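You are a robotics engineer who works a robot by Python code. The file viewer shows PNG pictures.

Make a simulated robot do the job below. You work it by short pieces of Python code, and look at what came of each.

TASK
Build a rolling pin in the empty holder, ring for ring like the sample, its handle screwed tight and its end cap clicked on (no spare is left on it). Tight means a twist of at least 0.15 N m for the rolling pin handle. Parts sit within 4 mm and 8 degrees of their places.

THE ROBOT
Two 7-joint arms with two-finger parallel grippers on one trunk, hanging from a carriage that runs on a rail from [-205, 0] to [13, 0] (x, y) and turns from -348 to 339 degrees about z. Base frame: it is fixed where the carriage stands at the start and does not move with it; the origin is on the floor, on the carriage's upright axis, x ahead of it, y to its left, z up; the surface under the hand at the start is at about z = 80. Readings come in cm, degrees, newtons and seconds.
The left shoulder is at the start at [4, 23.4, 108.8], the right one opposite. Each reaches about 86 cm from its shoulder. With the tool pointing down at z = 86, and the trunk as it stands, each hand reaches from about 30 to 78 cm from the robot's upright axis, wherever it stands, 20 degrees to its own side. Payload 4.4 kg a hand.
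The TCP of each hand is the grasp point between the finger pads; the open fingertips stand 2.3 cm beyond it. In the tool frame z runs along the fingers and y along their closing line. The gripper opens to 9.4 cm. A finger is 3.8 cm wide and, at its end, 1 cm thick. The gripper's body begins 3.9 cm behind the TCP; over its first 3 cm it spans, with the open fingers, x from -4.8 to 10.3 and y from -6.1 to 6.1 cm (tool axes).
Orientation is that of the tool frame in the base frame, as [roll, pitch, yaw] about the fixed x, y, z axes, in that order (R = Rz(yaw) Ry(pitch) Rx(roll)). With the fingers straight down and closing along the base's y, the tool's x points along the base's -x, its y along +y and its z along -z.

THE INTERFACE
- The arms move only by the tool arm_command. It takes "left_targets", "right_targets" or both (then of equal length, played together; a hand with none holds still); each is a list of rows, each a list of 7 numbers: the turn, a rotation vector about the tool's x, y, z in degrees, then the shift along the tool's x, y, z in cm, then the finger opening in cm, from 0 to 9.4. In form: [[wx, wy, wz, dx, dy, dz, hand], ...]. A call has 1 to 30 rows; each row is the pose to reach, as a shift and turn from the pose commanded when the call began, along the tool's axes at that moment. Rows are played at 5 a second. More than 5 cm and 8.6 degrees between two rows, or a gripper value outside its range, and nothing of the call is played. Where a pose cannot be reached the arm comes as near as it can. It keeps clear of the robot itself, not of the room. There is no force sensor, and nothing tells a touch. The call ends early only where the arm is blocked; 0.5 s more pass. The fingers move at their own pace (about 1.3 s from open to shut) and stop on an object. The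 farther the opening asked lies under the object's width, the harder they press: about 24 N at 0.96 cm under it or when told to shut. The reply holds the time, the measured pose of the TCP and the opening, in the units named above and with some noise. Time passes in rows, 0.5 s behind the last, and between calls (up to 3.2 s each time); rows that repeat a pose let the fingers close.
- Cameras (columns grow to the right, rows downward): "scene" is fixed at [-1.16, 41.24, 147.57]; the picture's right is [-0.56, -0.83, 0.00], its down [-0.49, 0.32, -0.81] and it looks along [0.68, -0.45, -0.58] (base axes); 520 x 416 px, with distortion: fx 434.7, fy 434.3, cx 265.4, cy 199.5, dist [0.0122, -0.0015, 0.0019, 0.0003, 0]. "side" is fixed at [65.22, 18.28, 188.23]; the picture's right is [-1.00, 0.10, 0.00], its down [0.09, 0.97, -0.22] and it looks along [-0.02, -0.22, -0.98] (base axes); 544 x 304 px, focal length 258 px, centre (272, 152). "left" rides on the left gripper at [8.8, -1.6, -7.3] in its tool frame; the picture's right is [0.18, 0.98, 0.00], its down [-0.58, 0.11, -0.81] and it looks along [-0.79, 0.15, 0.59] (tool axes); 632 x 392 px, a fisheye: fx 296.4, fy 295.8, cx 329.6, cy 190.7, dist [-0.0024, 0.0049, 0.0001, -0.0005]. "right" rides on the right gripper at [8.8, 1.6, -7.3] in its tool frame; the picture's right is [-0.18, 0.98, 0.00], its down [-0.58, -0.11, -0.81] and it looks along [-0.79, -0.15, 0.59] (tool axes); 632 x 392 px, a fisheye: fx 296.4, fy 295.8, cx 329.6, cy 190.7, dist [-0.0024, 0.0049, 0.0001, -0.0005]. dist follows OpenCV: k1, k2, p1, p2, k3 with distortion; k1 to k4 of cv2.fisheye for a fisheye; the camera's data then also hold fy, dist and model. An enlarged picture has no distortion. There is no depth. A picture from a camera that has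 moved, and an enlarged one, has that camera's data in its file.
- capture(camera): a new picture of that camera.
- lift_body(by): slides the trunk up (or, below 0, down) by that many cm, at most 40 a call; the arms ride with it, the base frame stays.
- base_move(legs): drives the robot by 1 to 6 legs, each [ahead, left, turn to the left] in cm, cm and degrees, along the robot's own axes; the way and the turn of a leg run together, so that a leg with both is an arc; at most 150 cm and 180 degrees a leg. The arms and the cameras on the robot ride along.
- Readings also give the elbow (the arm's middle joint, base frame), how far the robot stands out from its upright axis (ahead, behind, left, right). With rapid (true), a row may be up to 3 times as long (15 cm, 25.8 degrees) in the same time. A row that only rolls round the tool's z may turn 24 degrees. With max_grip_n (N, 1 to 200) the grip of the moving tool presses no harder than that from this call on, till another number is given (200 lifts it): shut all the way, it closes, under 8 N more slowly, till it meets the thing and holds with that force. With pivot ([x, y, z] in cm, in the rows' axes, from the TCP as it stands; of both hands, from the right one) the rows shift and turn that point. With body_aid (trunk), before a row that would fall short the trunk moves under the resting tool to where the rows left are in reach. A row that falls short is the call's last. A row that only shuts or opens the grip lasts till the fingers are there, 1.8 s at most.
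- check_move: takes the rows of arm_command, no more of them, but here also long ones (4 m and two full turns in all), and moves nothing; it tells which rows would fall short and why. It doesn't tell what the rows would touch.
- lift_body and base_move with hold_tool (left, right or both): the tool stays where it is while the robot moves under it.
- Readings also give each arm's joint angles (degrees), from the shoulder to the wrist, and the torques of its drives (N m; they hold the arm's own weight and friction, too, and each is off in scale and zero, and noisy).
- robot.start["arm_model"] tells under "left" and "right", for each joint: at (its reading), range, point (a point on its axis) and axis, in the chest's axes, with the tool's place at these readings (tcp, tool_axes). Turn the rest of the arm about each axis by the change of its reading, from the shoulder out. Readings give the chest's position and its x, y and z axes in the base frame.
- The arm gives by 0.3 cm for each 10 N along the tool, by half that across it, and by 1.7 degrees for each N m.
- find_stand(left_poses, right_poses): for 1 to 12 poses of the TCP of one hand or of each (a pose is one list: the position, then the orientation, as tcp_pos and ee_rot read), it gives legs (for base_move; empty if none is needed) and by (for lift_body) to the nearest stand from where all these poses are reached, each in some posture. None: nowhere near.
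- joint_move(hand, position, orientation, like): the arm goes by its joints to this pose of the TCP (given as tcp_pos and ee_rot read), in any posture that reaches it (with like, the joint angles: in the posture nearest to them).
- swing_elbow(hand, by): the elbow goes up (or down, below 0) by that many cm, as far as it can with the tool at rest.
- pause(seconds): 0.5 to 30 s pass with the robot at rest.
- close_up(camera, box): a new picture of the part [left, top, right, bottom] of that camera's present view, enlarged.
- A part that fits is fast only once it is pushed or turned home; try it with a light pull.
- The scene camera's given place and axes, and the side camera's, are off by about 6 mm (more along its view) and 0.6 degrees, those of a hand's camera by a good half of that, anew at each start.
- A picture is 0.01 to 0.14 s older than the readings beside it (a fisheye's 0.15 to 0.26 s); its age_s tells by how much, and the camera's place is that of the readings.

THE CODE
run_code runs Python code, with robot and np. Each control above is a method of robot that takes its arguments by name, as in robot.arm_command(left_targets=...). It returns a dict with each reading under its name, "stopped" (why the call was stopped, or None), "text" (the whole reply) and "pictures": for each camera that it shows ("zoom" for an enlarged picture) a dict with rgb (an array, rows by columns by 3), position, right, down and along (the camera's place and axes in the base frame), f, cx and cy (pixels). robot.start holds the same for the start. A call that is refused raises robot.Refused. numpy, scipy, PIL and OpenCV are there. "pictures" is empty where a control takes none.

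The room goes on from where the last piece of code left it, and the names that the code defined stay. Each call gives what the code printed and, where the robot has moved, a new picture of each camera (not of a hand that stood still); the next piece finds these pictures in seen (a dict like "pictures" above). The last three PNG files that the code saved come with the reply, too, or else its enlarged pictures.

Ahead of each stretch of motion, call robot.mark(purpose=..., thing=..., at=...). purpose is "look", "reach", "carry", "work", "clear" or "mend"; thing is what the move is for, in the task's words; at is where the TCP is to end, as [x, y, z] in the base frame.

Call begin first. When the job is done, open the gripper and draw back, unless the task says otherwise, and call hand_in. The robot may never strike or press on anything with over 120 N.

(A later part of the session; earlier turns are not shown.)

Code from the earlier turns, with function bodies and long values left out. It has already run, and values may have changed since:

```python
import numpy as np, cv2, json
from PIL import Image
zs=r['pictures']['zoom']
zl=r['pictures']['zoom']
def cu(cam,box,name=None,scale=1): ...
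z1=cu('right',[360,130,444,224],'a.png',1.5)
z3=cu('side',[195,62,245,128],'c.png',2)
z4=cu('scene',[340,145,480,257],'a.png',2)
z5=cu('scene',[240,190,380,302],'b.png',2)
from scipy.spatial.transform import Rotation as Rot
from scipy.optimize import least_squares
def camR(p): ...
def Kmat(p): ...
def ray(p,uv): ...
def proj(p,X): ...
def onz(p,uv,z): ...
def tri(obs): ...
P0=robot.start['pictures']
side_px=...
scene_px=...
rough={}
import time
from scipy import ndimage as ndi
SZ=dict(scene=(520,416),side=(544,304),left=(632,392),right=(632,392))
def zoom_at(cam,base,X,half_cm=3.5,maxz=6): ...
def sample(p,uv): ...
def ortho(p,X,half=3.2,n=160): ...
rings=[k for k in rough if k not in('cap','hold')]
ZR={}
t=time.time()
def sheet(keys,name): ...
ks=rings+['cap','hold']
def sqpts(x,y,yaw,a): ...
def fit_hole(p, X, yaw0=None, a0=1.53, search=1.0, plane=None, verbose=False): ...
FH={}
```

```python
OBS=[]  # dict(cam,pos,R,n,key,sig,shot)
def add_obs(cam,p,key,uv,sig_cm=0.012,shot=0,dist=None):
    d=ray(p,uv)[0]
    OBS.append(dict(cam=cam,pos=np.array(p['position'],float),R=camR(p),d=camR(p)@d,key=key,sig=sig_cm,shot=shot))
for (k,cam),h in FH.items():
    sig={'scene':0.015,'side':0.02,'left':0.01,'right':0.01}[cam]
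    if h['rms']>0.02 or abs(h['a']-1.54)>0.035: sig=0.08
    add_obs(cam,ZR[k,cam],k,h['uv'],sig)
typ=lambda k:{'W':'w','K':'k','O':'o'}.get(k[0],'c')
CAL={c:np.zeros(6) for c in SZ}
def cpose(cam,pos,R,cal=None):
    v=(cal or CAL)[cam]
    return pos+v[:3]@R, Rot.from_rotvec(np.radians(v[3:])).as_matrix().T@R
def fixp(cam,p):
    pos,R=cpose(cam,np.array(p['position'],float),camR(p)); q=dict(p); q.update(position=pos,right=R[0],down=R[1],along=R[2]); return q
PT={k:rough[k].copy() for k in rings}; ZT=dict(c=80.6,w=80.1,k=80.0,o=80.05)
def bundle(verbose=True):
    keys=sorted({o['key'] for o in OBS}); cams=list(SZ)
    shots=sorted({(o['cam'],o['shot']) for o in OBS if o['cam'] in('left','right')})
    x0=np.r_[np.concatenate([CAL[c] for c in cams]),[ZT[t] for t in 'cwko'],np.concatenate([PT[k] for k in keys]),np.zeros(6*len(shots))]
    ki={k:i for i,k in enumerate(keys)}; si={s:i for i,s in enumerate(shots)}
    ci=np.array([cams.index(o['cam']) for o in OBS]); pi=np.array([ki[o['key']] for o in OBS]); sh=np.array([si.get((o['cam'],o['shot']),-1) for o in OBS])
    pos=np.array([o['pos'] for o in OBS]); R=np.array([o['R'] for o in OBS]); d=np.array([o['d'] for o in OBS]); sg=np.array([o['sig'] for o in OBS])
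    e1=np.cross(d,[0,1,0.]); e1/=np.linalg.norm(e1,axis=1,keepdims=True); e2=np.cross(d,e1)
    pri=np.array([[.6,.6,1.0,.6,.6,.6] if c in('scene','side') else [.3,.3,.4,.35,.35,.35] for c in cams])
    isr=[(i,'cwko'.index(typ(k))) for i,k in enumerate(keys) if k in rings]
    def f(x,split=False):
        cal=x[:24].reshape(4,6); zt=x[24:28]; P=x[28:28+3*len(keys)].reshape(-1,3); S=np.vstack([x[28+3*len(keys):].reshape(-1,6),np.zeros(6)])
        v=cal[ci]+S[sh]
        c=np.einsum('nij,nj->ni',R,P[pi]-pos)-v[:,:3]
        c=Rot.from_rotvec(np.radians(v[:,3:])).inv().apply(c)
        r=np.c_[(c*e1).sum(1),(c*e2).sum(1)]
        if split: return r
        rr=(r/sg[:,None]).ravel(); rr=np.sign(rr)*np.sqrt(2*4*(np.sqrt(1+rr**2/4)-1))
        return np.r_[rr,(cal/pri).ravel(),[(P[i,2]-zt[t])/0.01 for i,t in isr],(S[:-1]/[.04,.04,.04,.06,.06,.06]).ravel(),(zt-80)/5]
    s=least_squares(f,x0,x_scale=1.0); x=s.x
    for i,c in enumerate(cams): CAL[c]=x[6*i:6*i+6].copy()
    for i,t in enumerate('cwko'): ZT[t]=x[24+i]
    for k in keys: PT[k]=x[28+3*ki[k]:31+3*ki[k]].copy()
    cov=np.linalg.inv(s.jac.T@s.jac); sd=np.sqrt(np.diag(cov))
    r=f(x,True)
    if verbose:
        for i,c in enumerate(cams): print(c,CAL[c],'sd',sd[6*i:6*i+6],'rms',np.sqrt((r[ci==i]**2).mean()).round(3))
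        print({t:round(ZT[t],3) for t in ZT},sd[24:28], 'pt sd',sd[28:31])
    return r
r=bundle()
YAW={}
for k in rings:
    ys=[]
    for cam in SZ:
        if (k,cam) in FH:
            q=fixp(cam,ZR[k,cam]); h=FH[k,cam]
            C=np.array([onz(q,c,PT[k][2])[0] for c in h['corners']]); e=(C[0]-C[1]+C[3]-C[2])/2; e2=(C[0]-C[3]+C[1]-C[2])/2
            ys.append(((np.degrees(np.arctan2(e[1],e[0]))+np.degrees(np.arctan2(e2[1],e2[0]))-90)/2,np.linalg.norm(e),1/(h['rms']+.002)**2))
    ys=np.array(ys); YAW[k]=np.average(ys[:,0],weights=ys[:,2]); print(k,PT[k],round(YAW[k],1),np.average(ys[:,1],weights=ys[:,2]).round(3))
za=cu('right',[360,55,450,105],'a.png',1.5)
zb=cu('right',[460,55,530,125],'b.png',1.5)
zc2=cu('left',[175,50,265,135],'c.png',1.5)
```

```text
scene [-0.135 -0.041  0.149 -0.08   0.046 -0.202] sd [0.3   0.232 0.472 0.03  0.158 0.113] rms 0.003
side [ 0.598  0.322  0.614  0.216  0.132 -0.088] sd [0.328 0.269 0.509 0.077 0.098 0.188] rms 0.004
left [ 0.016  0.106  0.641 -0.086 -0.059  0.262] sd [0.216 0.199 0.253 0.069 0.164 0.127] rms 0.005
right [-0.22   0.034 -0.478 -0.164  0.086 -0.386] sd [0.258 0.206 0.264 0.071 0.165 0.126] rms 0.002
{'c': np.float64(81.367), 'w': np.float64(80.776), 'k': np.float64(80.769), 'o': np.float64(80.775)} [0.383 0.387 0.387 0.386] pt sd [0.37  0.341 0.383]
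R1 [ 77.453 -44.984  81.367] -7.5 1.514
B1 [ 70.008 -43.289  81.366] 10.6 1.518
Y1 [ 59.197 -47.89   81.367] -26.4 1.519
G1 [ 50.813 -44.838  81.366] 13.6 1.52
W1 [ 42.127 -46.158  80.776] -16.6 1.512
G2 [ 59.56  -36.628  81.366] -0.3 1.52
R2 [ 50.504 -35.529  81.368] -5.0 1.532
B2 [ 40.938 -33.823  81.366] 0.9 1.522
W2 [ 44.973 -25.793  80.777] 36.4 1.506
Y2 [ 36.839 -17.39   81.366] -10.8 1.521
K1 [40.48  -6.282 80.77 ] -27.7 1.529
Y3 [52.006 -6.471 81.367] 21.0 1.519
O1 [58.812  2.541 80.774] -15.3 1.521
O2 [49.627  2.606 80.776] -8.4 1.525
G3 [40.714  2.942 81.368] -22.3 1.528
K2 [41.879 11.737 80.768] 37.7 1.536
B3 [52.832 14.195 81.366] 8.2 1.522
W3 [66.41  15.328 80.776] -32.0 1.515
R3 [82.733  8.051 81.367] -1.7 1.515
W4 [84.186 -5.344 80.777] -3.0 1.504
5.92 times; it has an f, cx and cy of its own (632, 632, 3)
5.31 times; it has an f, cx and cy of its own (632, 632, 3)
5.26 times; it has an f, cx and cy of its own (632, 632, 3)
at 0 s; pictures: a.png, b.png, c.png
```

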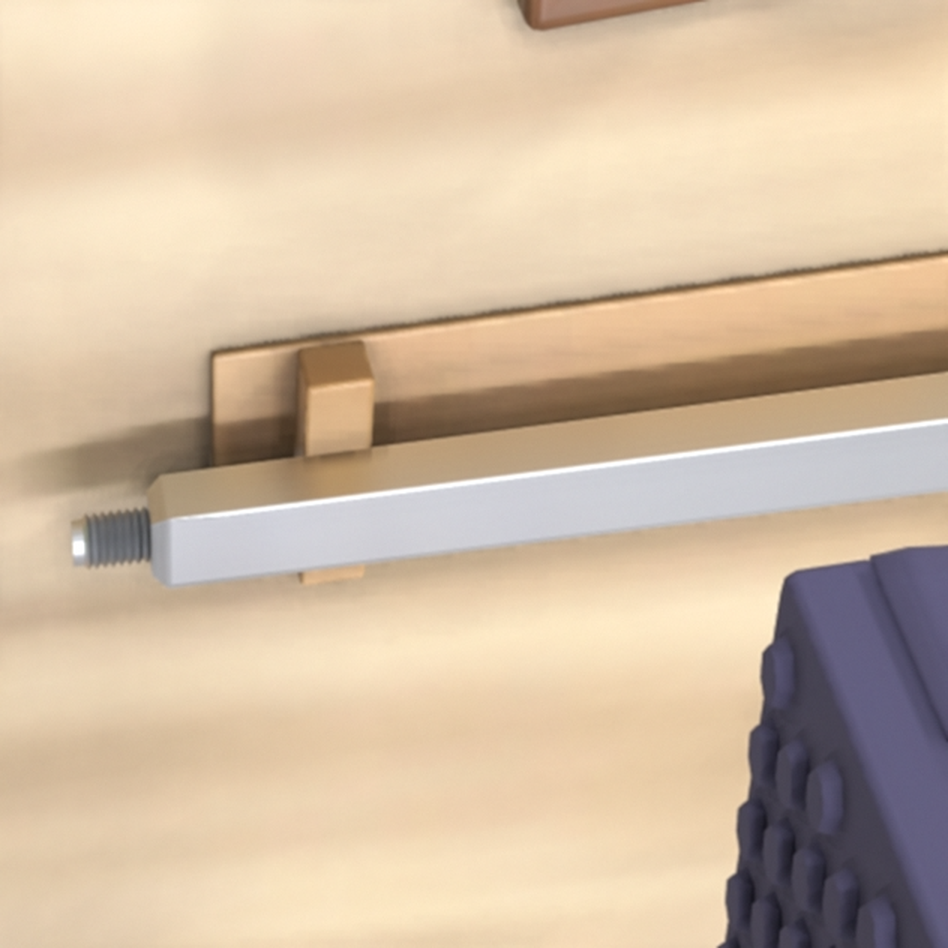

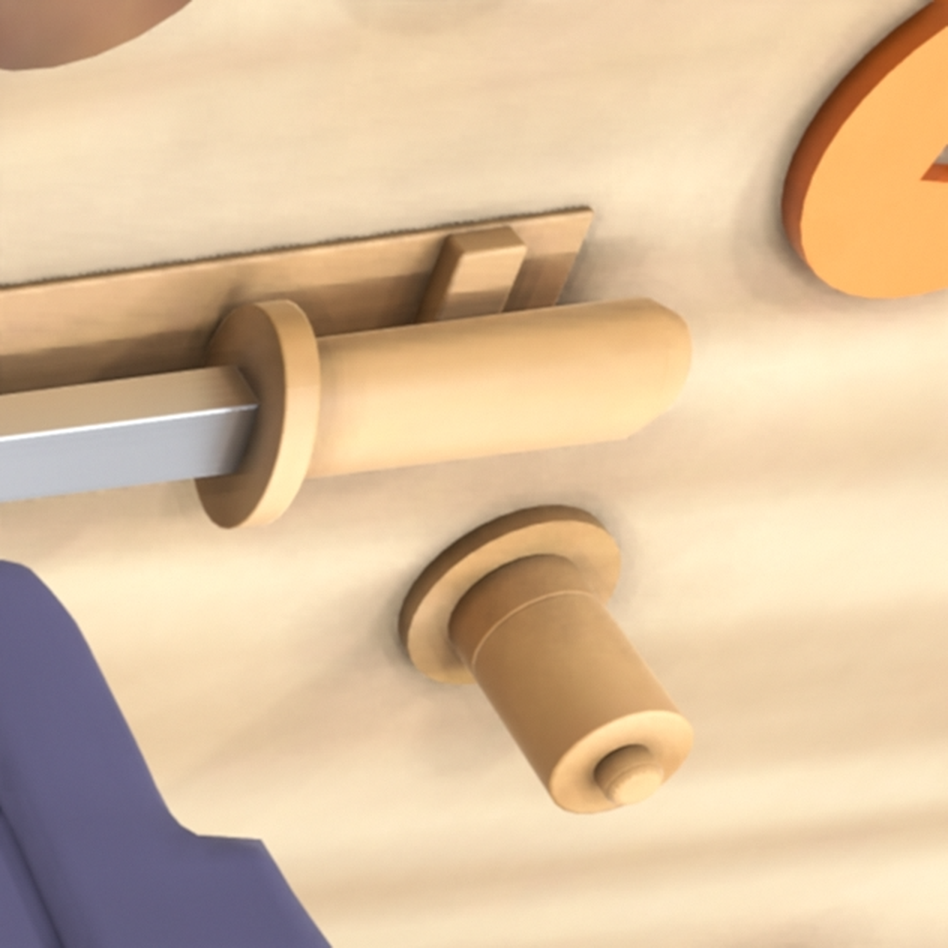

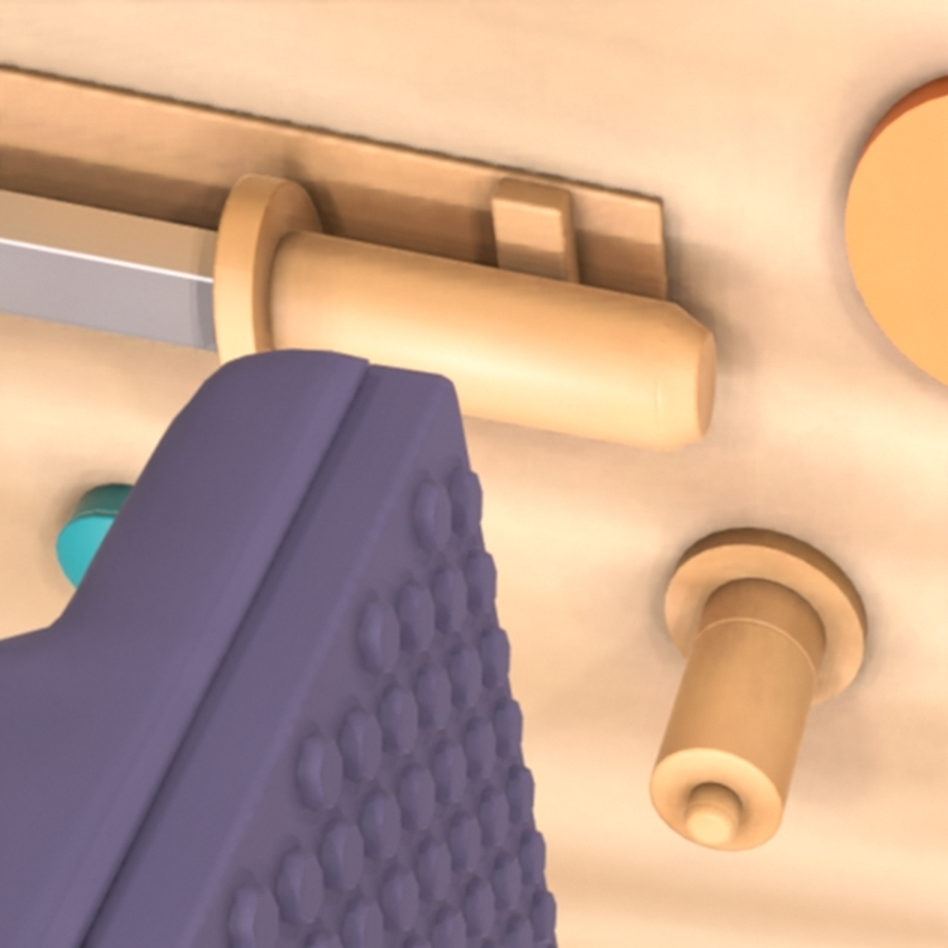

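```python
def overlay(p,curves,name=None,scale=1.5,cols=None,ret=False):
    im=cv2.resize(p['rgb'],None,fx=scale,fy=scale,interpolation=cv2.INTER_CUBIC).copy()
    for i,c in enumerate(curves):
        uv=(proj(p,c)+0.5)*scale-0.5
        col=(cols[i] if cols else (255,0,255))
        if len(uv)==1: cv2.drawMarker(im,tuple(int(round(v)) for v in uv[0]),col,cv2.MARKER_CROSS,12,1)
        else: cv2.polylines(im,[np.round(uv*16).astype(np.int32)],False,col,1,cv2.LINE_AA,4)
    if name: Image.fromarray(im).save(name)
    if ret: return im
def circle(c,r,ax=(0,0,1),n=48):
    ax=np.array(ax,float); ax/=np.linalg.norm(ax); u=np.cross(ax,[1,0,0] if abs(ax[0])<.9 else [0,1,0]); u/=np.linalg.norm(u); v=np.cross(ax,u)
    t=np.linspace(0,2*np.pi,n+1)[:,None]; return np.array(c)+r*(np.cos(t)*u+np.sin(t)*v)
un=lambda uv,s:(np.array(uv,float)+0.5)/s-0.5
zt1=cu('scene',[330,185,390,233],'a.png',2)
zt2=cu('scene',[262,205,327,257],'b.png',2)
zt3=cu('left',[85,50,135,90],'c.png',1.5)
```

```text
8.68 times; it has an f, cx and cy of its own (417, 520, 3)
8.00 times; it has an f, cx and cy of its own (417, 520, 3)
5.27 times; it has an f, cx and cy of its own (632, 632, 3)
at 0 s; pictures: a.png, b.png, c.png
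```

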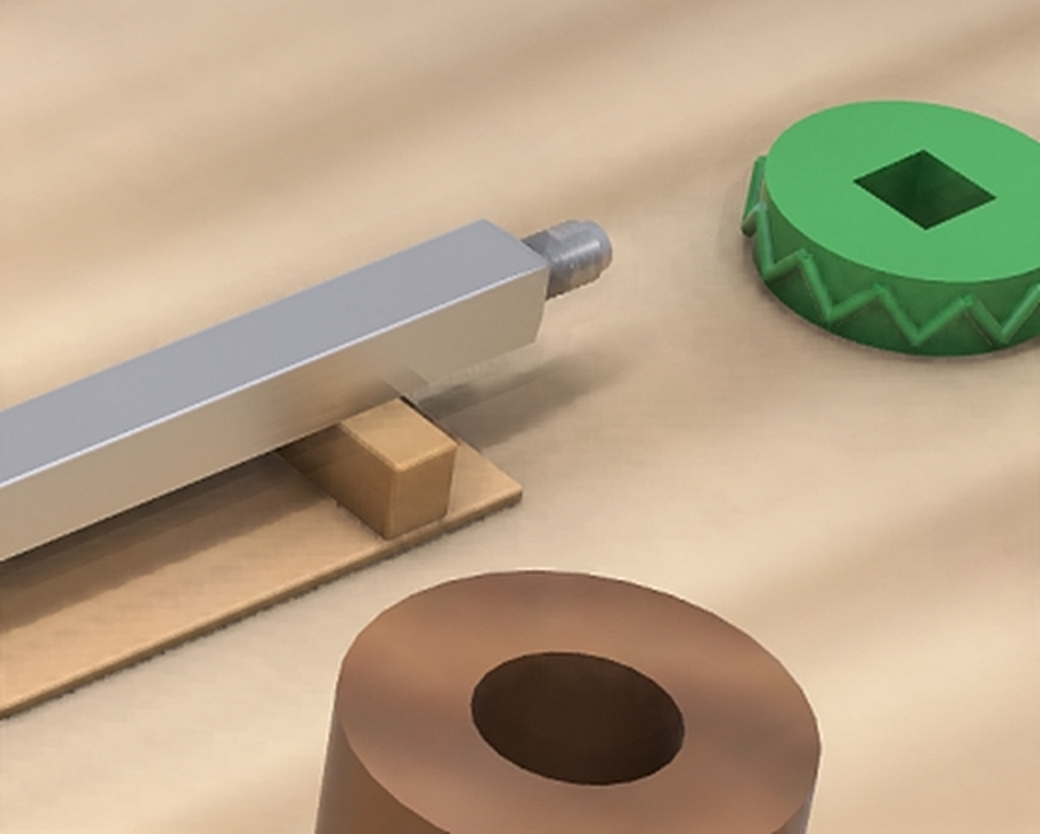

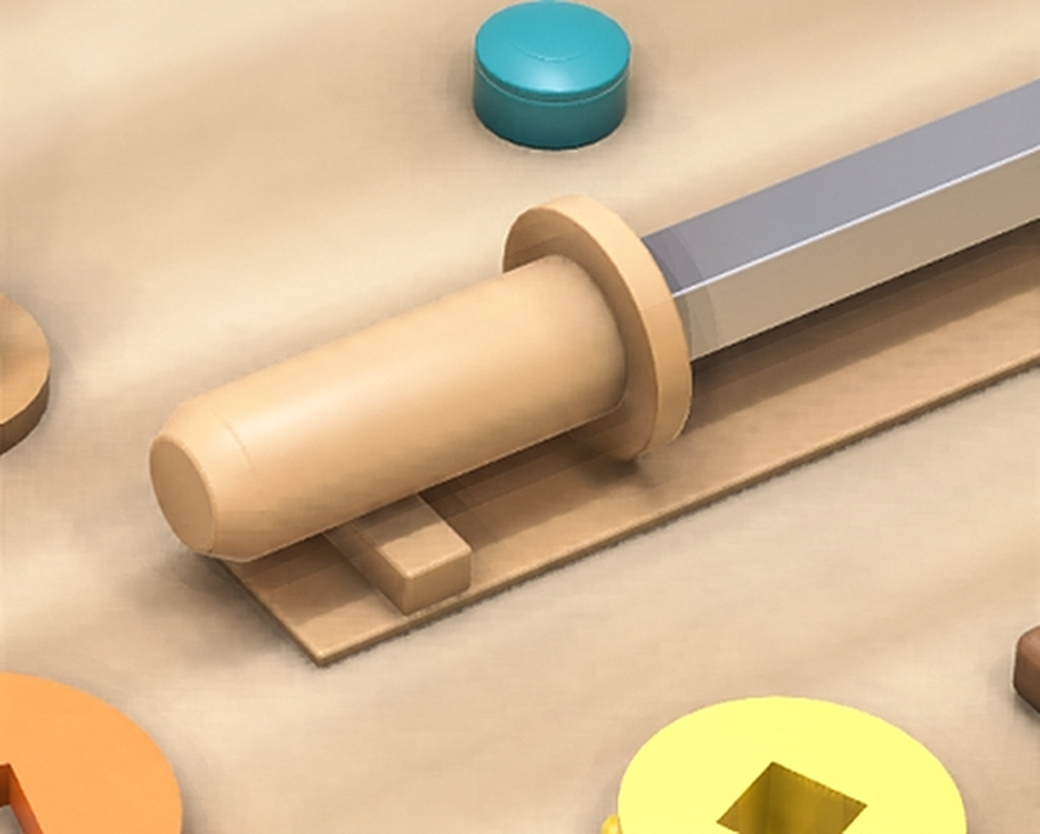

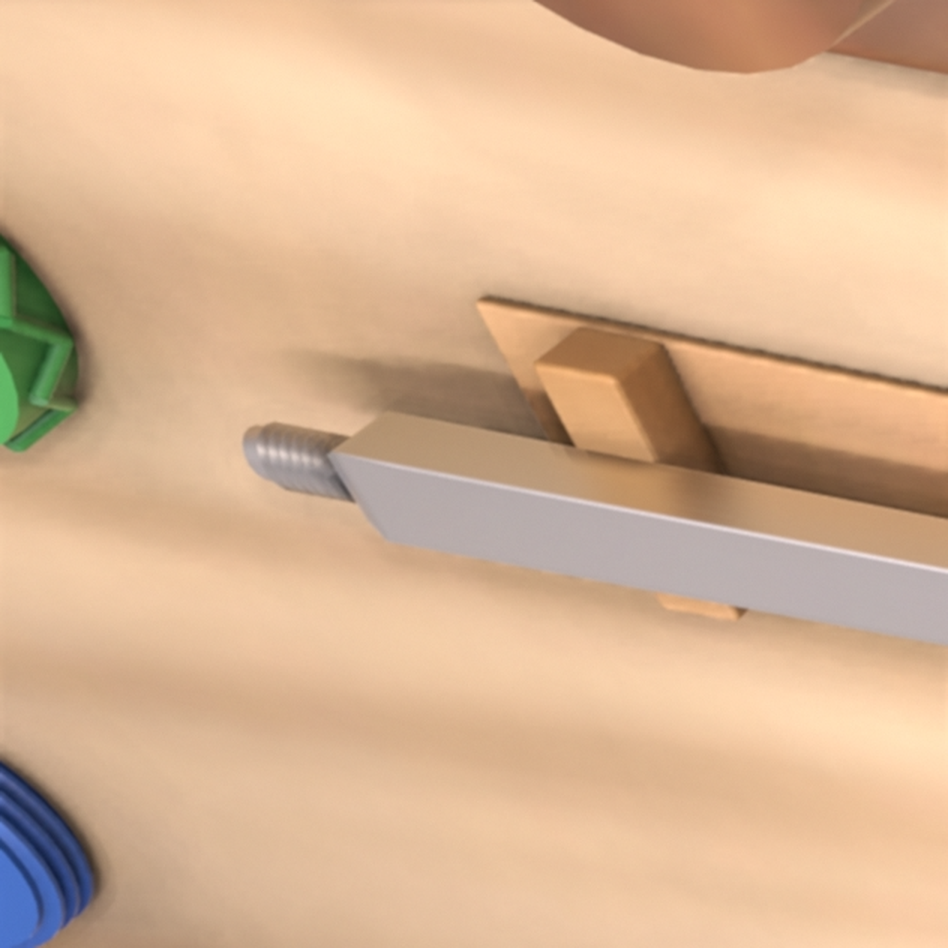

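```python
Fa,Fb,Fc=fixp('right',za),fixp('right',zb),fixp('left',zc2)
F1,F2,F3=fixp('scene',zt1),fixp('scene',zt2),fixp('left',zt3)
def T(*o):
    X,e=tri([(p,un(uv,s)) for p,uv,s in o]); print(X,np.round(e,3)); return X
nt=T((Fa,(177,519),1.5),(F1,(538,267),2),(F3,(342,452),1.5))
ft=T((Fa,(171,585),1.5),(F1,(482,219),2),(F3,(387,540),1.5))
nb=T((Fa,(163,474),1.5),(F1,(534,343),2),(F3,(387,412),1.5))
print('w',np.linalg.norm(nt-ft),np.linalg.norm(nt-nb))
zt=(nt[2]+ft[2])/2
n2=onz(Fb,un((257,405),1.5),zt)[0]; f2=onz(Fb,un((232,474),1.5),zt)[0]; print(n2,f2,np.linalg.norm(n2-f2))
print(onz(F2,un((672,295),2),zt),onz(F2,un((642,238),2),zt))
end=T((F2,(184,494),2),(Fc,(706,385),1.5))
tipend=onz(Fa,un((73,544),1.5),zt-0.7); print('tip',tipend, onz(Fa,un((152,536),1.5),zt-0.7))
htop=T((Fb,(637,785),1.5),(Fc,(710,825),1.5),(fixp('scene',z5),(124,129),2))
# holder bore
def fit_circle(p,X,r0,w=0.25,plane=None,angs=None):
    x,y,r=X[0],X[1],r0
    def W(q):
        P=np.c_[q.reshape(-1,2),np.full(q.size//2,X[2])]
        return P if plane is None else P@plane[1].T+plane[0]
    for ww in (w,w/2,0.08):
        pts=[]
        for an in (np.linspace(0,2*np.pi,72,endpoint=False) if angs is None else np.radians(angs)):
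            nn=np.array([np.cos(an),np.sin(an)]); s=np.linspace(-ww,ww,41); q=np.array([x,y])+nn*(r+s[:,None])
            c=sample(p,proj(p,W(q))); gm=np.linalg.norm(np.gradient(ndi.gaussian_filter1d(c,1.5,axis=0),axis=0),axis=1); j=gm[1:-1].argmax()+1
            den=gm[j-1]-2*gm[j]+gm[j+1]; o=np.clip(0.5*(gm[j-1]-gm[j+1])/den,-.5,.5) if den!=0 else 0
            pts.append(np.array([x,y])+nn*(r+s[j]+o*(s[1]-s[0])))
        pts=np.array(pts); s=least_squares(lambda v:np.hypot(*(pts-v[:2]).T)-v[2],[x,y,r],loss='cauchy',f_scale=0.015); x,y,r=s.x
    return dict(x=x,y=y,r=r,rms=float(np.median(abs(s.fun))),uv=proj(p,W(np.array([[x,y]])))[0])
o=[]
for cam in SZ:
    p=ZR['hold',cam]; off={'scene':(0,-.3),'side':(0.1,.1),'left':(-.7,-.5),'right':(0,.85)}[cam]
    h=fit_circle(p,rough['hold']+[*off,0],1.32); print(cam,h); o.append((fixp(cam,p),h['uv'])); add_obs(cam,p,'hold',h['uv'],0.02)
PT['hold']=tri(o)[0]; print(tri(o))
for cam in SZ:
    p=fixp(cam,ZR['hold',cam]); print(fit_circle(p,PT['hold'],1.3,0.1)['r'],fit_circle(p,PT['hold'],2.95,0.2)['r'])
```

```text
[ 59.676 -28.448  83.082] [0.011 0.015 0.022]
[ 61.023 -28.61   83.082] [0.022 0.011 0.022]
[ 59.657 -28.571  81.704] [0.009 0.028 0.035]
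w 1.357024511075822 1.3836847454236463
[ 60.297 -10.213  83.082] [ 61.705 -10.283  83.082] 1.4092705031428334
[[ 60.276 -10.693  83.082]] [[ 61.59  -11.148  83.082]]
[61.215 -2.621 82.385] [0.011 0.011]
tip [[ 60.32  -30.279  82.382]] [[ 60.411 -28.86   82.382]]
[67.731 -2.27  86.654] [0.009 0.02  0.024]
scene {'x': np.float64(48.55200583824994), 'y': np.float64(-17.814806524983226), 'r': np.float64(1.3295660165394159), 'rms': 0.00573965561129508, 'uv': array([267.616, 207.158])}
side {'x': np.float64(48.61995327477239), 'y': np.float64(-17.347303571230885), 'r': np.float64(1.3206108286239562), 'rms': 0.009133431797924363, 'uv': array([272.826, 152.462])}
left {'x': np.float64(47.85923230597824), 'y': np.float64(-18.01150813274434), 'r': np.float64(1.352046530478136), 'rms': 0.003628250948879863, 'uv': array([287.041, 245.775])}
right {'x': np.float64(48.583955830389954), 'y': np.float64(-16.635834206456302), 'r': np.float64(1.3275709203063177), 'rms': 0.004025607774811646, 'uv': array([347.582, 320.756])}
(array([ 47.987, -17.056,  87.75 ]), [0.006268721719428895, 0.007766998778142532, 0.008689123928639355, 0.007172112801115293])
1.311794462882618 2.9714222362735336
1.3057321290667323 2.981716592411105
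1.3083813682750556 2.972422865319261
1.31120911179667 2.9753138279304983
at 0 s; pictures: none, as the robot has not moved
```

```python
r=bundle(False)
rod_dir=np.array([60.35-61.0,-28.53+10.25,0]); rod_dir/=np.linalg.norm(rod_dir)   # handle -> tip
rod_fl=np.array([60.97,-10.25,82.38])  # centre of flange face (shaft side)
def rodcurves(fl,d):
    return [circle(fl,2.0,d),circle(fl-0.6*d,2.0,d),circle(fl-0.6*d,1.2,d),circle(fl-7.1*d,1.2,d),circle(fl-7.6*d,0.85,d),circle(fl+20.0*d,0.4,d)]
H0=np.array([htop[0],htop[1],80.0])
def hcurves(b):
    return [circle(b,2.0),circle(b+[0,0,.6],2.0),circle(b+[0,0,.6],1.2),circle(b+[0,0,5.8],1.2),circle(b+[0,0,5.8],.45),circle(b+[0,0,6.65],.35)]
zcap=zoom_at('side',P0['side'],rough['cap'],3)
capc=np.array([68.2,-14.6,80.0])
def capcurves(b): return [circle(b,1.25),circle(b+[0,0,1.3],1.25)]
cv=rodcurves(rod_fl,rod_dir)+hcurves(H0)+capcurves(capc)
overlay(fixp('right',zb),cv,'a.png'); overlay(fixp('scene',zt2),cv,'b.png',2)
zsm=cu('left',[60,120,170,305])
zsm_side=cu('side',[195,62,245,128])
# sample axis
Sx=T((fixp('side',z3),(423,82),2),(fixp('left',zl),(238,534),1))
overlay(fixp('left',zsm),[circle([Sx[0],Sx[1],z],r) for z,r in[(87.75,2.97),(88.35,3.2),(89.15,3.2),(106.35,3.2),(107.15,3.2),(107.75,2.0),(112.95,1.2),(114.25,1.25)]],'c.png',1.5)
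```

```text
2.27 times; it has an f, cx and cy of its own (632, 632, 3)
4.61 times; it has an f, cx and cy of its own (304, 544, 3)
[ 80.814 -25.931 114.13 ] [0.013 0.013]
at 0 s; pictures: a.png, b.png, c.png
```

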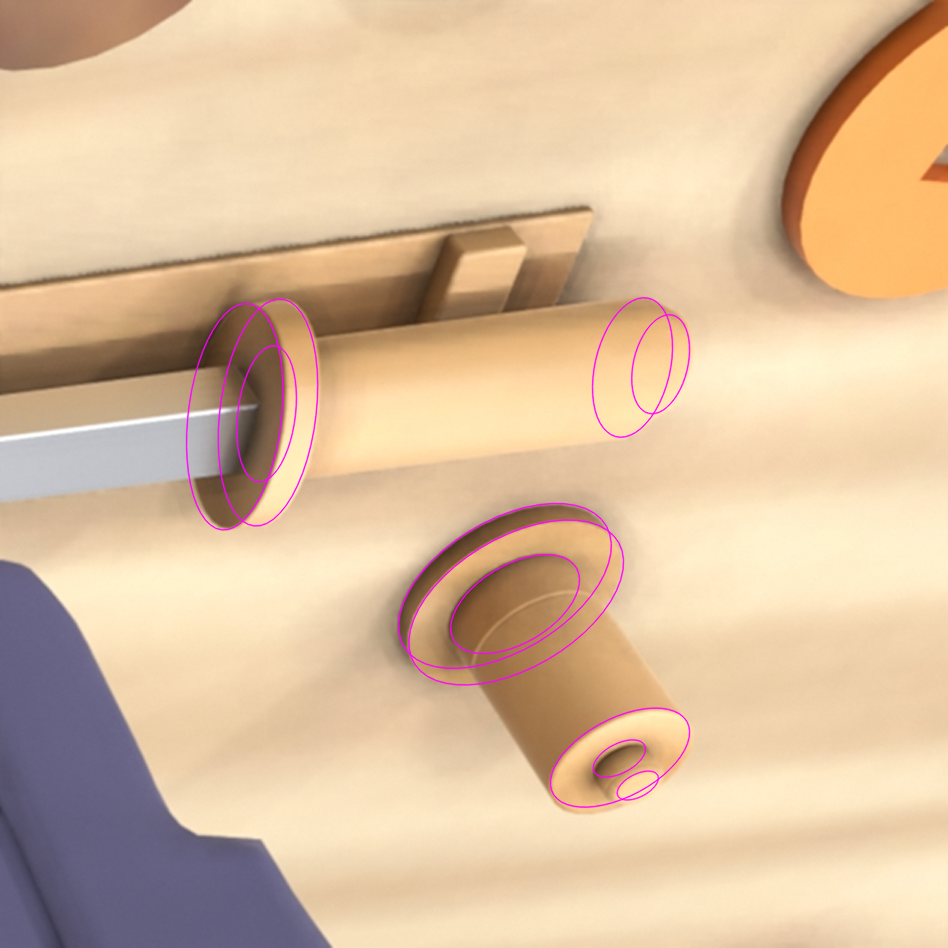

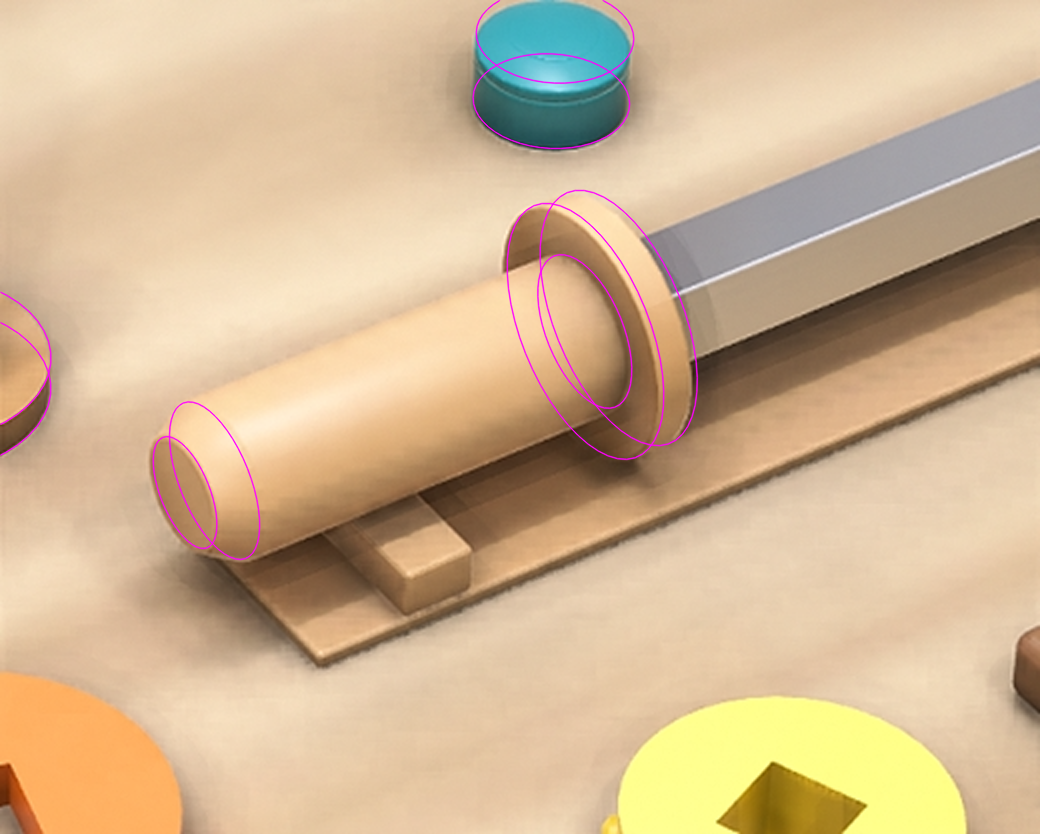

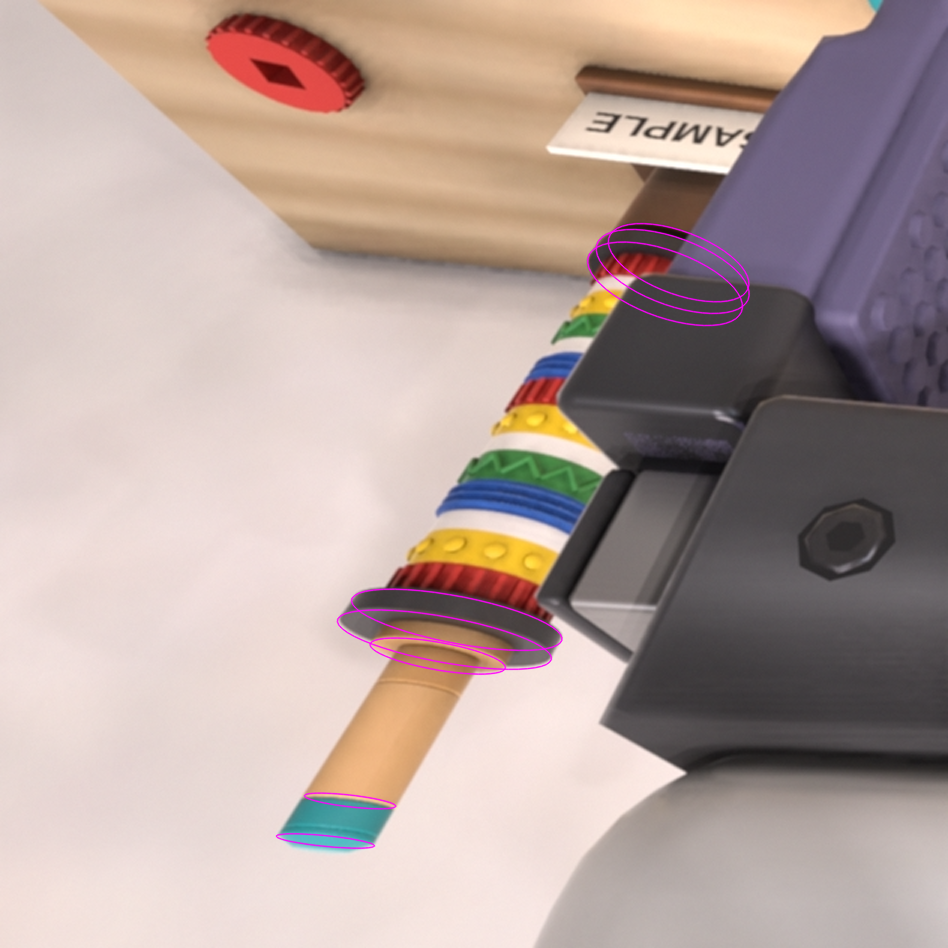

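```python
def Rof(rpy): return Rot.from_euler('xyz',rpy,degrees=True).as_matrix()
st=robot.start
zg=cu('scene',[200,10,400,200])
tp=np.array(st['left_tcp_pos']); Rt=Rof(st['left_ee_rot'])
def box(x0,x1,y0,y1,z0,z1):
    b=lambda z:np.array([[x0,y0,z],[x1,y0,z],[x1,y1,z],[x0,y1,z],[x0,y0,z]])
    return [b(z0),b(z1)]+[np.array([b(z0)[i],b(z1)[i]]) for i in range(4)]
cv=[c@Rt.T+tp for c in box(-4.8,4.8,-6.1,6.1,-3.9,-6.9)+box(-1.9,1.9,4.7,5.7,2.3,-3.9)+[circle([0,0,-10.7],4.8),circle([0,0,-16.2],5,(0,1,0)),np.array([[8.8,-1.6,-7.3]])]]
overlay(fixp('scene',zg),cv,'a.png',2.2)
zg2=cu('side',[300,110,420,210])
overlay(fixp('side',zg2),cv,'b.png',2.2)
zg3=cu('side',[290,0,544,250],'c.png',2.2)
```

```text
2.19 times; it has an f, cx and cy of its own (417, 520, 3)
3.04 times; it has an f, cx and cy of its own (304, 544, 3)
1.22 times; it has an f, cx and cy of its own (304, 544, 3)
at 0 s; pictures: a.png, b.png, c.png
```

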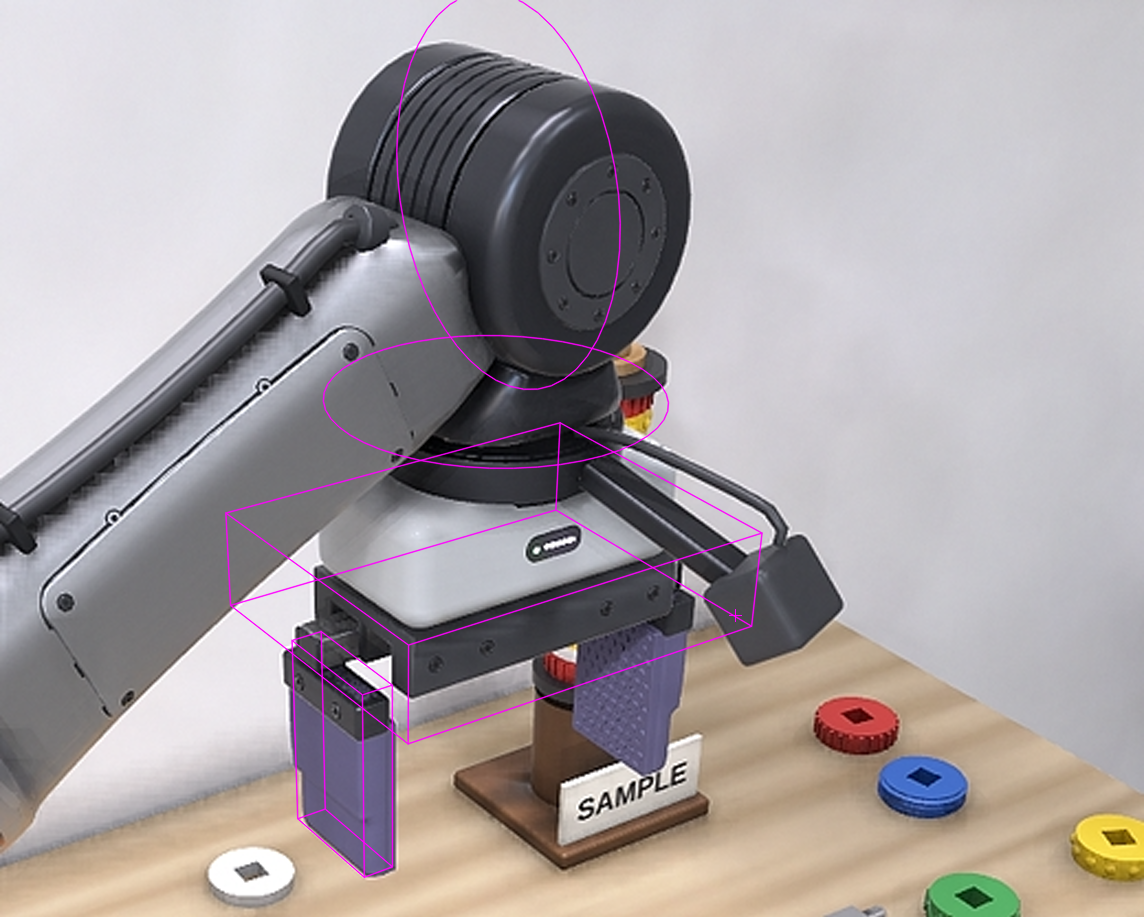

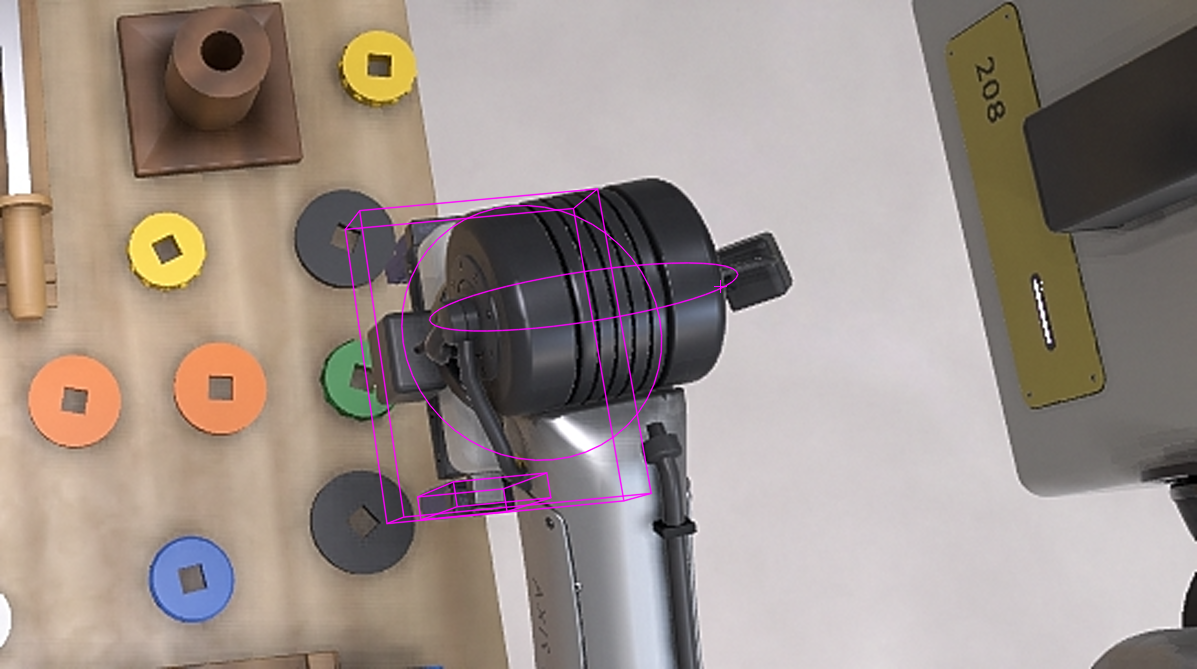

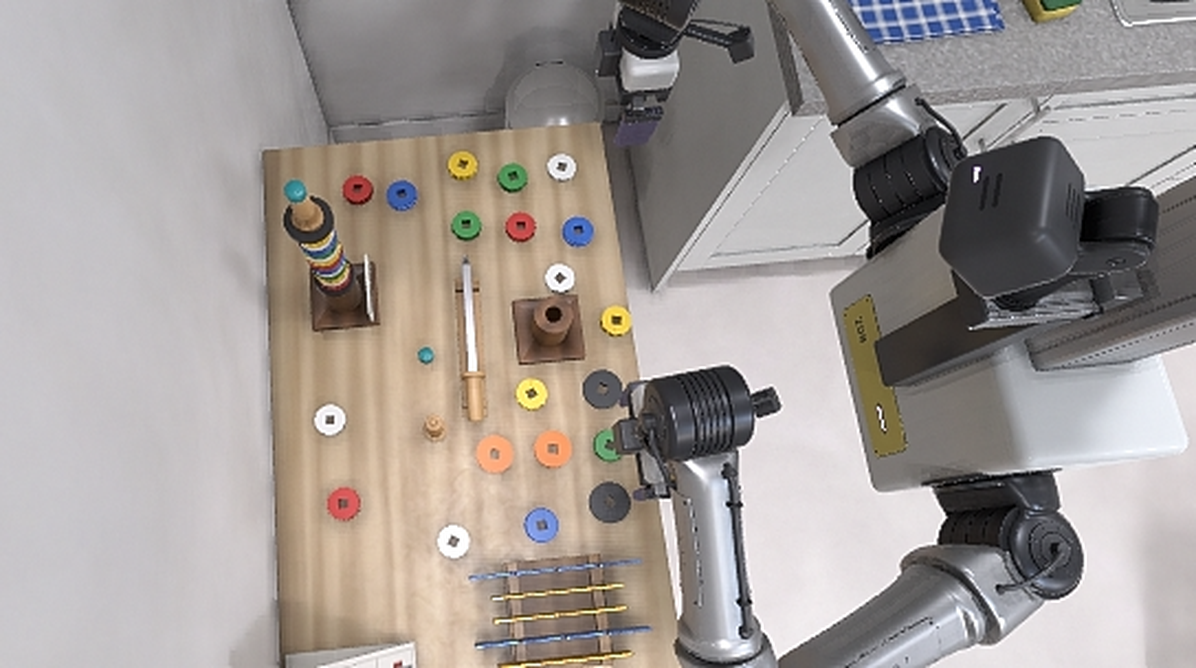

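```python
AM=robot.start['arm_model']
def fk(hand,q,chest=None):
    m=AM[hand]; R=np.eye(3); t=np.zeros(3); pts=[];axs=[]
    for i in range(7):
        a=np.array(m['axis'][i]); a=a/np.linalg.norm(a); p=np.array(m['point'][i])
        pts.append(R@p+t); axs.append(R@a)
        Ri=cv2.Rodrigues(a*np.radians(q[i]-m['at'][i]))[0]
        t=R@(p-Ri@p)+t; R=R@Ri
    tcp=R@np.array(m['tcp'])+t; Rt=R@np.array(m['tool_axes']).T
    pts=np.array(pts); axs=np.array(axs)
    if chest is not None:
        c,Rc=chest; return Rc@tcp+c,Rc@Rt,pts@Rc.T+c,axs@Rc.T
    return tcp,Rt,pts,axs
def Rz(a): return Rot.from_euler('z',a,degrees=True).as_matrix()
def chest_of(b,hd,h): return np.array([b,0,108.84+h]),Rz(hd)
def ik(hand,pos,R,chest,q0=None,it=80):
    m=AM[hand]; q=np.array(m['at'] if q0 is None else q0,float); rg=np.array(m['range']); mid=rg.mean(1); hw=(rg[:,1]-rg[:,0])/2
    for i in range(it):
        p,Rt,pts,axs=fk(hand,q,chest)
        e=np.r_[(pos-p)/30,cv2.Rodrigues(R@Rt.T)[0].ravel()]
        J=np.vstack([np.cross(axs,p-pts).T/30,axs.T])
        Ji=J.T@np.linalg.inv(J@J.T+1e-3*np.eye(6))
        u=(q-mid)/hw; g=-np.sign(u)*np.maximum(abs(u)-0.75,0)*0.5*(i<it-15)
        dq=Ji@e+(np.eye(7)-Ji@J)@g; dq*=min(1,0.3/max(abs(dq).max(),1e-9))
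        q=np.clip(q+np.degrees(dq),rg[:,0],rg[:,1])
        if np.linalg.norm(e)<1e-4 and abs(dq).max()<1e-3: break
    p,Rt,pts,axs=fk(hand,q,chest)
    return q,np.linalg.norm(pos-p)+10*np.linalg.norm(cv2.Rodrigues(R@Rt.T)[0]),pts
Rdown0=np.diag([-1.,1,-1])
def Rd(psi): return Rz(psi)@Rdown0
def Rh(al,dn=0):  # fingers along azimuth al, pitched dn below level, camera on top
    z=np.array([np.cos(np.radians(dn)),0,-np.sin(np.radians(dn))]); x=np.array([np.sin(np.radians(dn)),0,np.cos(np.radians(dn))])
    return Rz(al)@np.c_[x,np.cross(z,x),z]
def rowto(p0,R0,p,R,w): return [*np.degrees(Rot.from_matrix(R0.T@R).as_rotvec()),*(R0.T@(np.array(p)-p0)),w]
HC=PT['hold'].copy(); print(HC)
for stand in [(0,0,8),(6,0,8),(13,0,8),(13,-15,8)]:
    ch=chest_of(*stand); print('stand',stand)
    for hand in('left','right'):
        out=[]
        for k in rings:
            if k[0]=='O': continue
            if (hand=='left')!=(PT[k][1]>-10) and k not in('Y2','W4'): continue
            q,e,pts=ik(hand,np.r_[PT[k][:2],82.5],Rd(0),ch)
            out.append('%s:%s'%(k,'%.0f'%q[3] if e<0.1 else 'X'))
        q,e,pts=ik(hand,np.r_[HC[:2],112],Rd(0),ch); print(hand,' '.join(out)); print('   top',q.round(0),round(e,2),pts[3].round(0))
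        q,e,pts=ik(hand,np.r_[HC[:2],120],Rd(0),ch); print('   top2',q.round(0),round(e,2),pts[3].round(0))
        q,e,pts=ik(hand,np.array([60.8,-16,83.1]),Rd(92),ch); print('   rod',q.round(0),round(e,2),pts[3].round(0))
        for al in ([-88,-60] if hand=='left' else [-30,0,30]):
            q2,e,pts=ik(hand,np.r_[HC[:2],94],Rh(al),ch,q); print('   ins',al,q2.round(0),round(e,2),pts[3].round(0))
F=fixp('side',zg3)
print('counter',onz(F,un([(790,5),(800,115),(1190,65)],2.2),90)); print('floor',onz(F,un([(330,135),(655,290),(500,118)],2.2),0)); print('table',onz(F,un([(263,150),(602,124),(680,600)],2.2),80))
for z in(95,105,115): print('trunk',onz(F,un([(832,288),(876,490)],2.2),z))
Fs=fixp('side',zs); print('plate',onz(Fs,[(305,121),(350,118),(353,159),(308,163)],80.9))
```

```text
[ 47.989 -17.057  87.746]
stand (0, 0, 8)
left Y2:86 K1:99 Y3:75 G3:109 K2:114 B3:93 W3:53 R3:X W4:X
   top [109.  -9. -96.  70. 110. -88.  79.] 0.0 [ 39.  14. 128.]
   top2 [ 120.  -11. -100.   64.  123.  -90.   72.] 0.0 [ 36.  13. 135.]
   rod [ 72. -23. -88.  15.  76. -78. 135.] 5.39 [ 36.   6. 107.]
   ins -88 [ 39.   8. -58.  88. 105. -32. 116.] 0.0 [29. 26. 89.]
   ins -60 [ 14. -11. -34. 100.  44. -36. 141.] 0.0 [15. 15. 82.]
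right R1:X B1:X Y1:63 G1:89 W1:105 G2:73 R2:97 B2:116 W2:111 Y2:125 W4:X
   top [ 115.   41. -103.  109.  109.  -87.   66.] 0.0 [ 32. -46. 129.]
   top2 [ 129.   37. -111.  103.  120.  -88.   60.] 0.0 [ 29. -44. 136.]
   rod [ 77.  27. -98.  74.  83. -74. -43.] 0.0 [ 38. -37. 109.]
   ins -30 [ 102.    3. -147.  121.   34. -115.  -15.] 4.01 [ 41. -24. 122.]
   ins 0 [  63.   46. -105.  128.  -37.  -89.  -76.] 0.0 [ 29. -48. 104.]
   ins 30 [  70.   57. -111.  126.  -52.  -51.  -61.] 0.0 [ 25. -53. 108.]
stand (6, 0, 8)
left Y2:95 K1:108 Y3:88 G3:119 K2:124 B3:106 W3:74 R3:X W4:X
   top [109.  -7. -93.  83. 109. -87.  90.] 0.0 [ 45.  15. 129.]
   top2 [121.  -8. -95.  77. 122. -88.  83.] 0.0 [ 41.  15. 136.]
   rod [ 65. -15. -76.  47.  59. -87. 152.] 0.0 [ 42.  11. 102.]
   ins -88 [ 30.   7. -54. 100.  87. -34. 128.] 0.0 [30. 25. 85.]
   ins -60 [  4. -12. -36. 109.  38. -39. 141.] 0.0 [15. 14. 81.]
right R1:X B1:52 Y1:80 G1:101 W1:114 G2:89 R2:109 B2:127 W2:122 Y2:135 W4:X
   top [ 116.   45. -101.  121.  109.  -87.   74.] 0.0 [ 36. -48. 129.]
   top2 [ 132.   42. -109.  115.  122.  -87.   67.] 0.0 [ 33. -46. 136.]
   rod [ 77.  33. -99.  89.  79. -74. -33.] 0.0 [ 42. -41. 109.]
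   ins -30 [ 105.   -8. -147.  130.   49. -115.    3.] 8.13 [ 46. -17. 124.]
   ins 0 [ 49.  48. -96. 136. -45. -91. -86.] 0.0 [ 30. -49.  99.]
   ins 30 [  64.   61. -111.  134.  -55.  -56.  -66.] 0.0 [ 28. -55. 107.]
stand (13, 0, 8)
left Y2:102 K1:117 Y3:101 G3:129 K2:135 B3:119 W3:92 R3:22 W4:X
   top [109.  -8. -89.  94. 109. -87. 102.] 0.0 [ 52.  15. 129.]
   top2 [122.  -7. -90.  89. 122. -87.  95.] 0.0 [ 48.  16. 136.]
   rod [ 55. -10. -71.  68.  48. -98. 162.] 0.0 [47. 14. 97.]
   ins -88 [ 13.   0. -45. 111.  69. -47. 132.] 0.0 [28. 22. 81.]
   ins -60 [ -7. -12. -40. 118.  31. -40. 140.] 0.0 [15. 14. 81.]
right R1:47 B1:75 Y1:95 G1:113 W1:124 G2:104 R2:121 B2:137 W2:134 Y2:X W4:X
   top [117.  48. -97. 134. 111. -87.  84.] 0.0 [ 42. -49. 129.]
   top2 [ 133.   46. -103.  127.  125.  -88.   77.] 0.0 [ 38. -48. 136.]
   rod [  77.   38. -101.  105.   74.  -74.  -22.] 0.0 [ 47. -44. 109.]
   ins -30 [ 104.  -22. -147.  138.   67. -115.   23.] 9.37 [ 51.  -8. 123.]
   ins 0 [ 29.  49. -86. 144. -58. -90. -95.] 0.02 [ 30. -50.  94.]
   ins 30 [  55.   64. -110.  143.  -62.  -61.  -72.] 0.0 [ 32. -56. 105.]
stand (13, -15, 8)
left Y2:111 K1:126 Y3:112 G3:138 K2:144 B3:130 W3:105 R3:59 W4:29
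   top [109.   8. -91. 106. 109. -87. 113.] 0.0 [ 58.  14. 129.]
   top2 [121.   7. -92. 100. 121. -87. 106.] 0.0 [ 54.  15. 136.]
   rod [  42.    1.  -51.   84.   34. -110.  162.] 0.0 [48. 13. 90.]
   ins -88 [  1.  -1. -27. 121.  62. -54. 131.] 0.0 [25. 19. 79.]
   ins -60 [-13. -12. -30. 126.  28. -39. 141.] 0.0 [15. 14. 81.]
right R1:X B1:55 Y1:82 G1:103 W1:116 G2:91 R2:110 B2:128 W2:124 Y2:136 W4:X
   top [111.  31. -93. 122. 110. -87.  75.] 0.0 [ 37. -48. 129.]
   top2 [125.  30. -97. 116. 122. -87.  69.] 0.0 [ 34. -46. 136.]
   rod [  77.   19. -101.   91.   77.  -75.  -32.] 0.0 [ 43. -42. 108.]
   ins -30 [ 106.  -23. -147.  130.   52. -115.    6.] 4.51 [ 47. -17. 124.]
   ins 0 [  51.   37. -103.  137.  -48.  -89.  -90.] 0.0 [ 29. -50.  96.]
   ins 30 [  63.   50. -111.  136.  -54.  -51.  -72.] 0.0 [ 26. -55. 104.]
counter [[  2.416 -67.024  90.   ]
 [  4.913 -46.301  90.   ]
 [-60.702 -49.533  90.   ]]
floor [[  94.626 -112.569    0.   ]
 [   3.278  -53.213    0.   ]
 [  42.201 -113.611    0.   ]]
table [[ 93.628 -54.806  80.   ]
 [ 33.983 -54.407  80.   ]
 [ 33.343  26.998  80.   ]]
trunk [[  9.013 -14.821  95.   ]
 [  9.192  14.219  95.   ]]
trunk [[ 15.024 -11.221 105.   ]
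 [ 15.184  14.682 105.   ]]
trunk [[ 21.034  -7.622 115.   ]
 [ 21.175  15.144 115.   ]]
plate [[ 53.223 -22.376  80.9  ]
 [ 42.1   -22.12   80.9  ]
 [ 42.745 -11.616  80.9  ]
 [ 53.668 -11.636  80.9  ]]
at 0 s; pictures: none, as the robot has not moved
```

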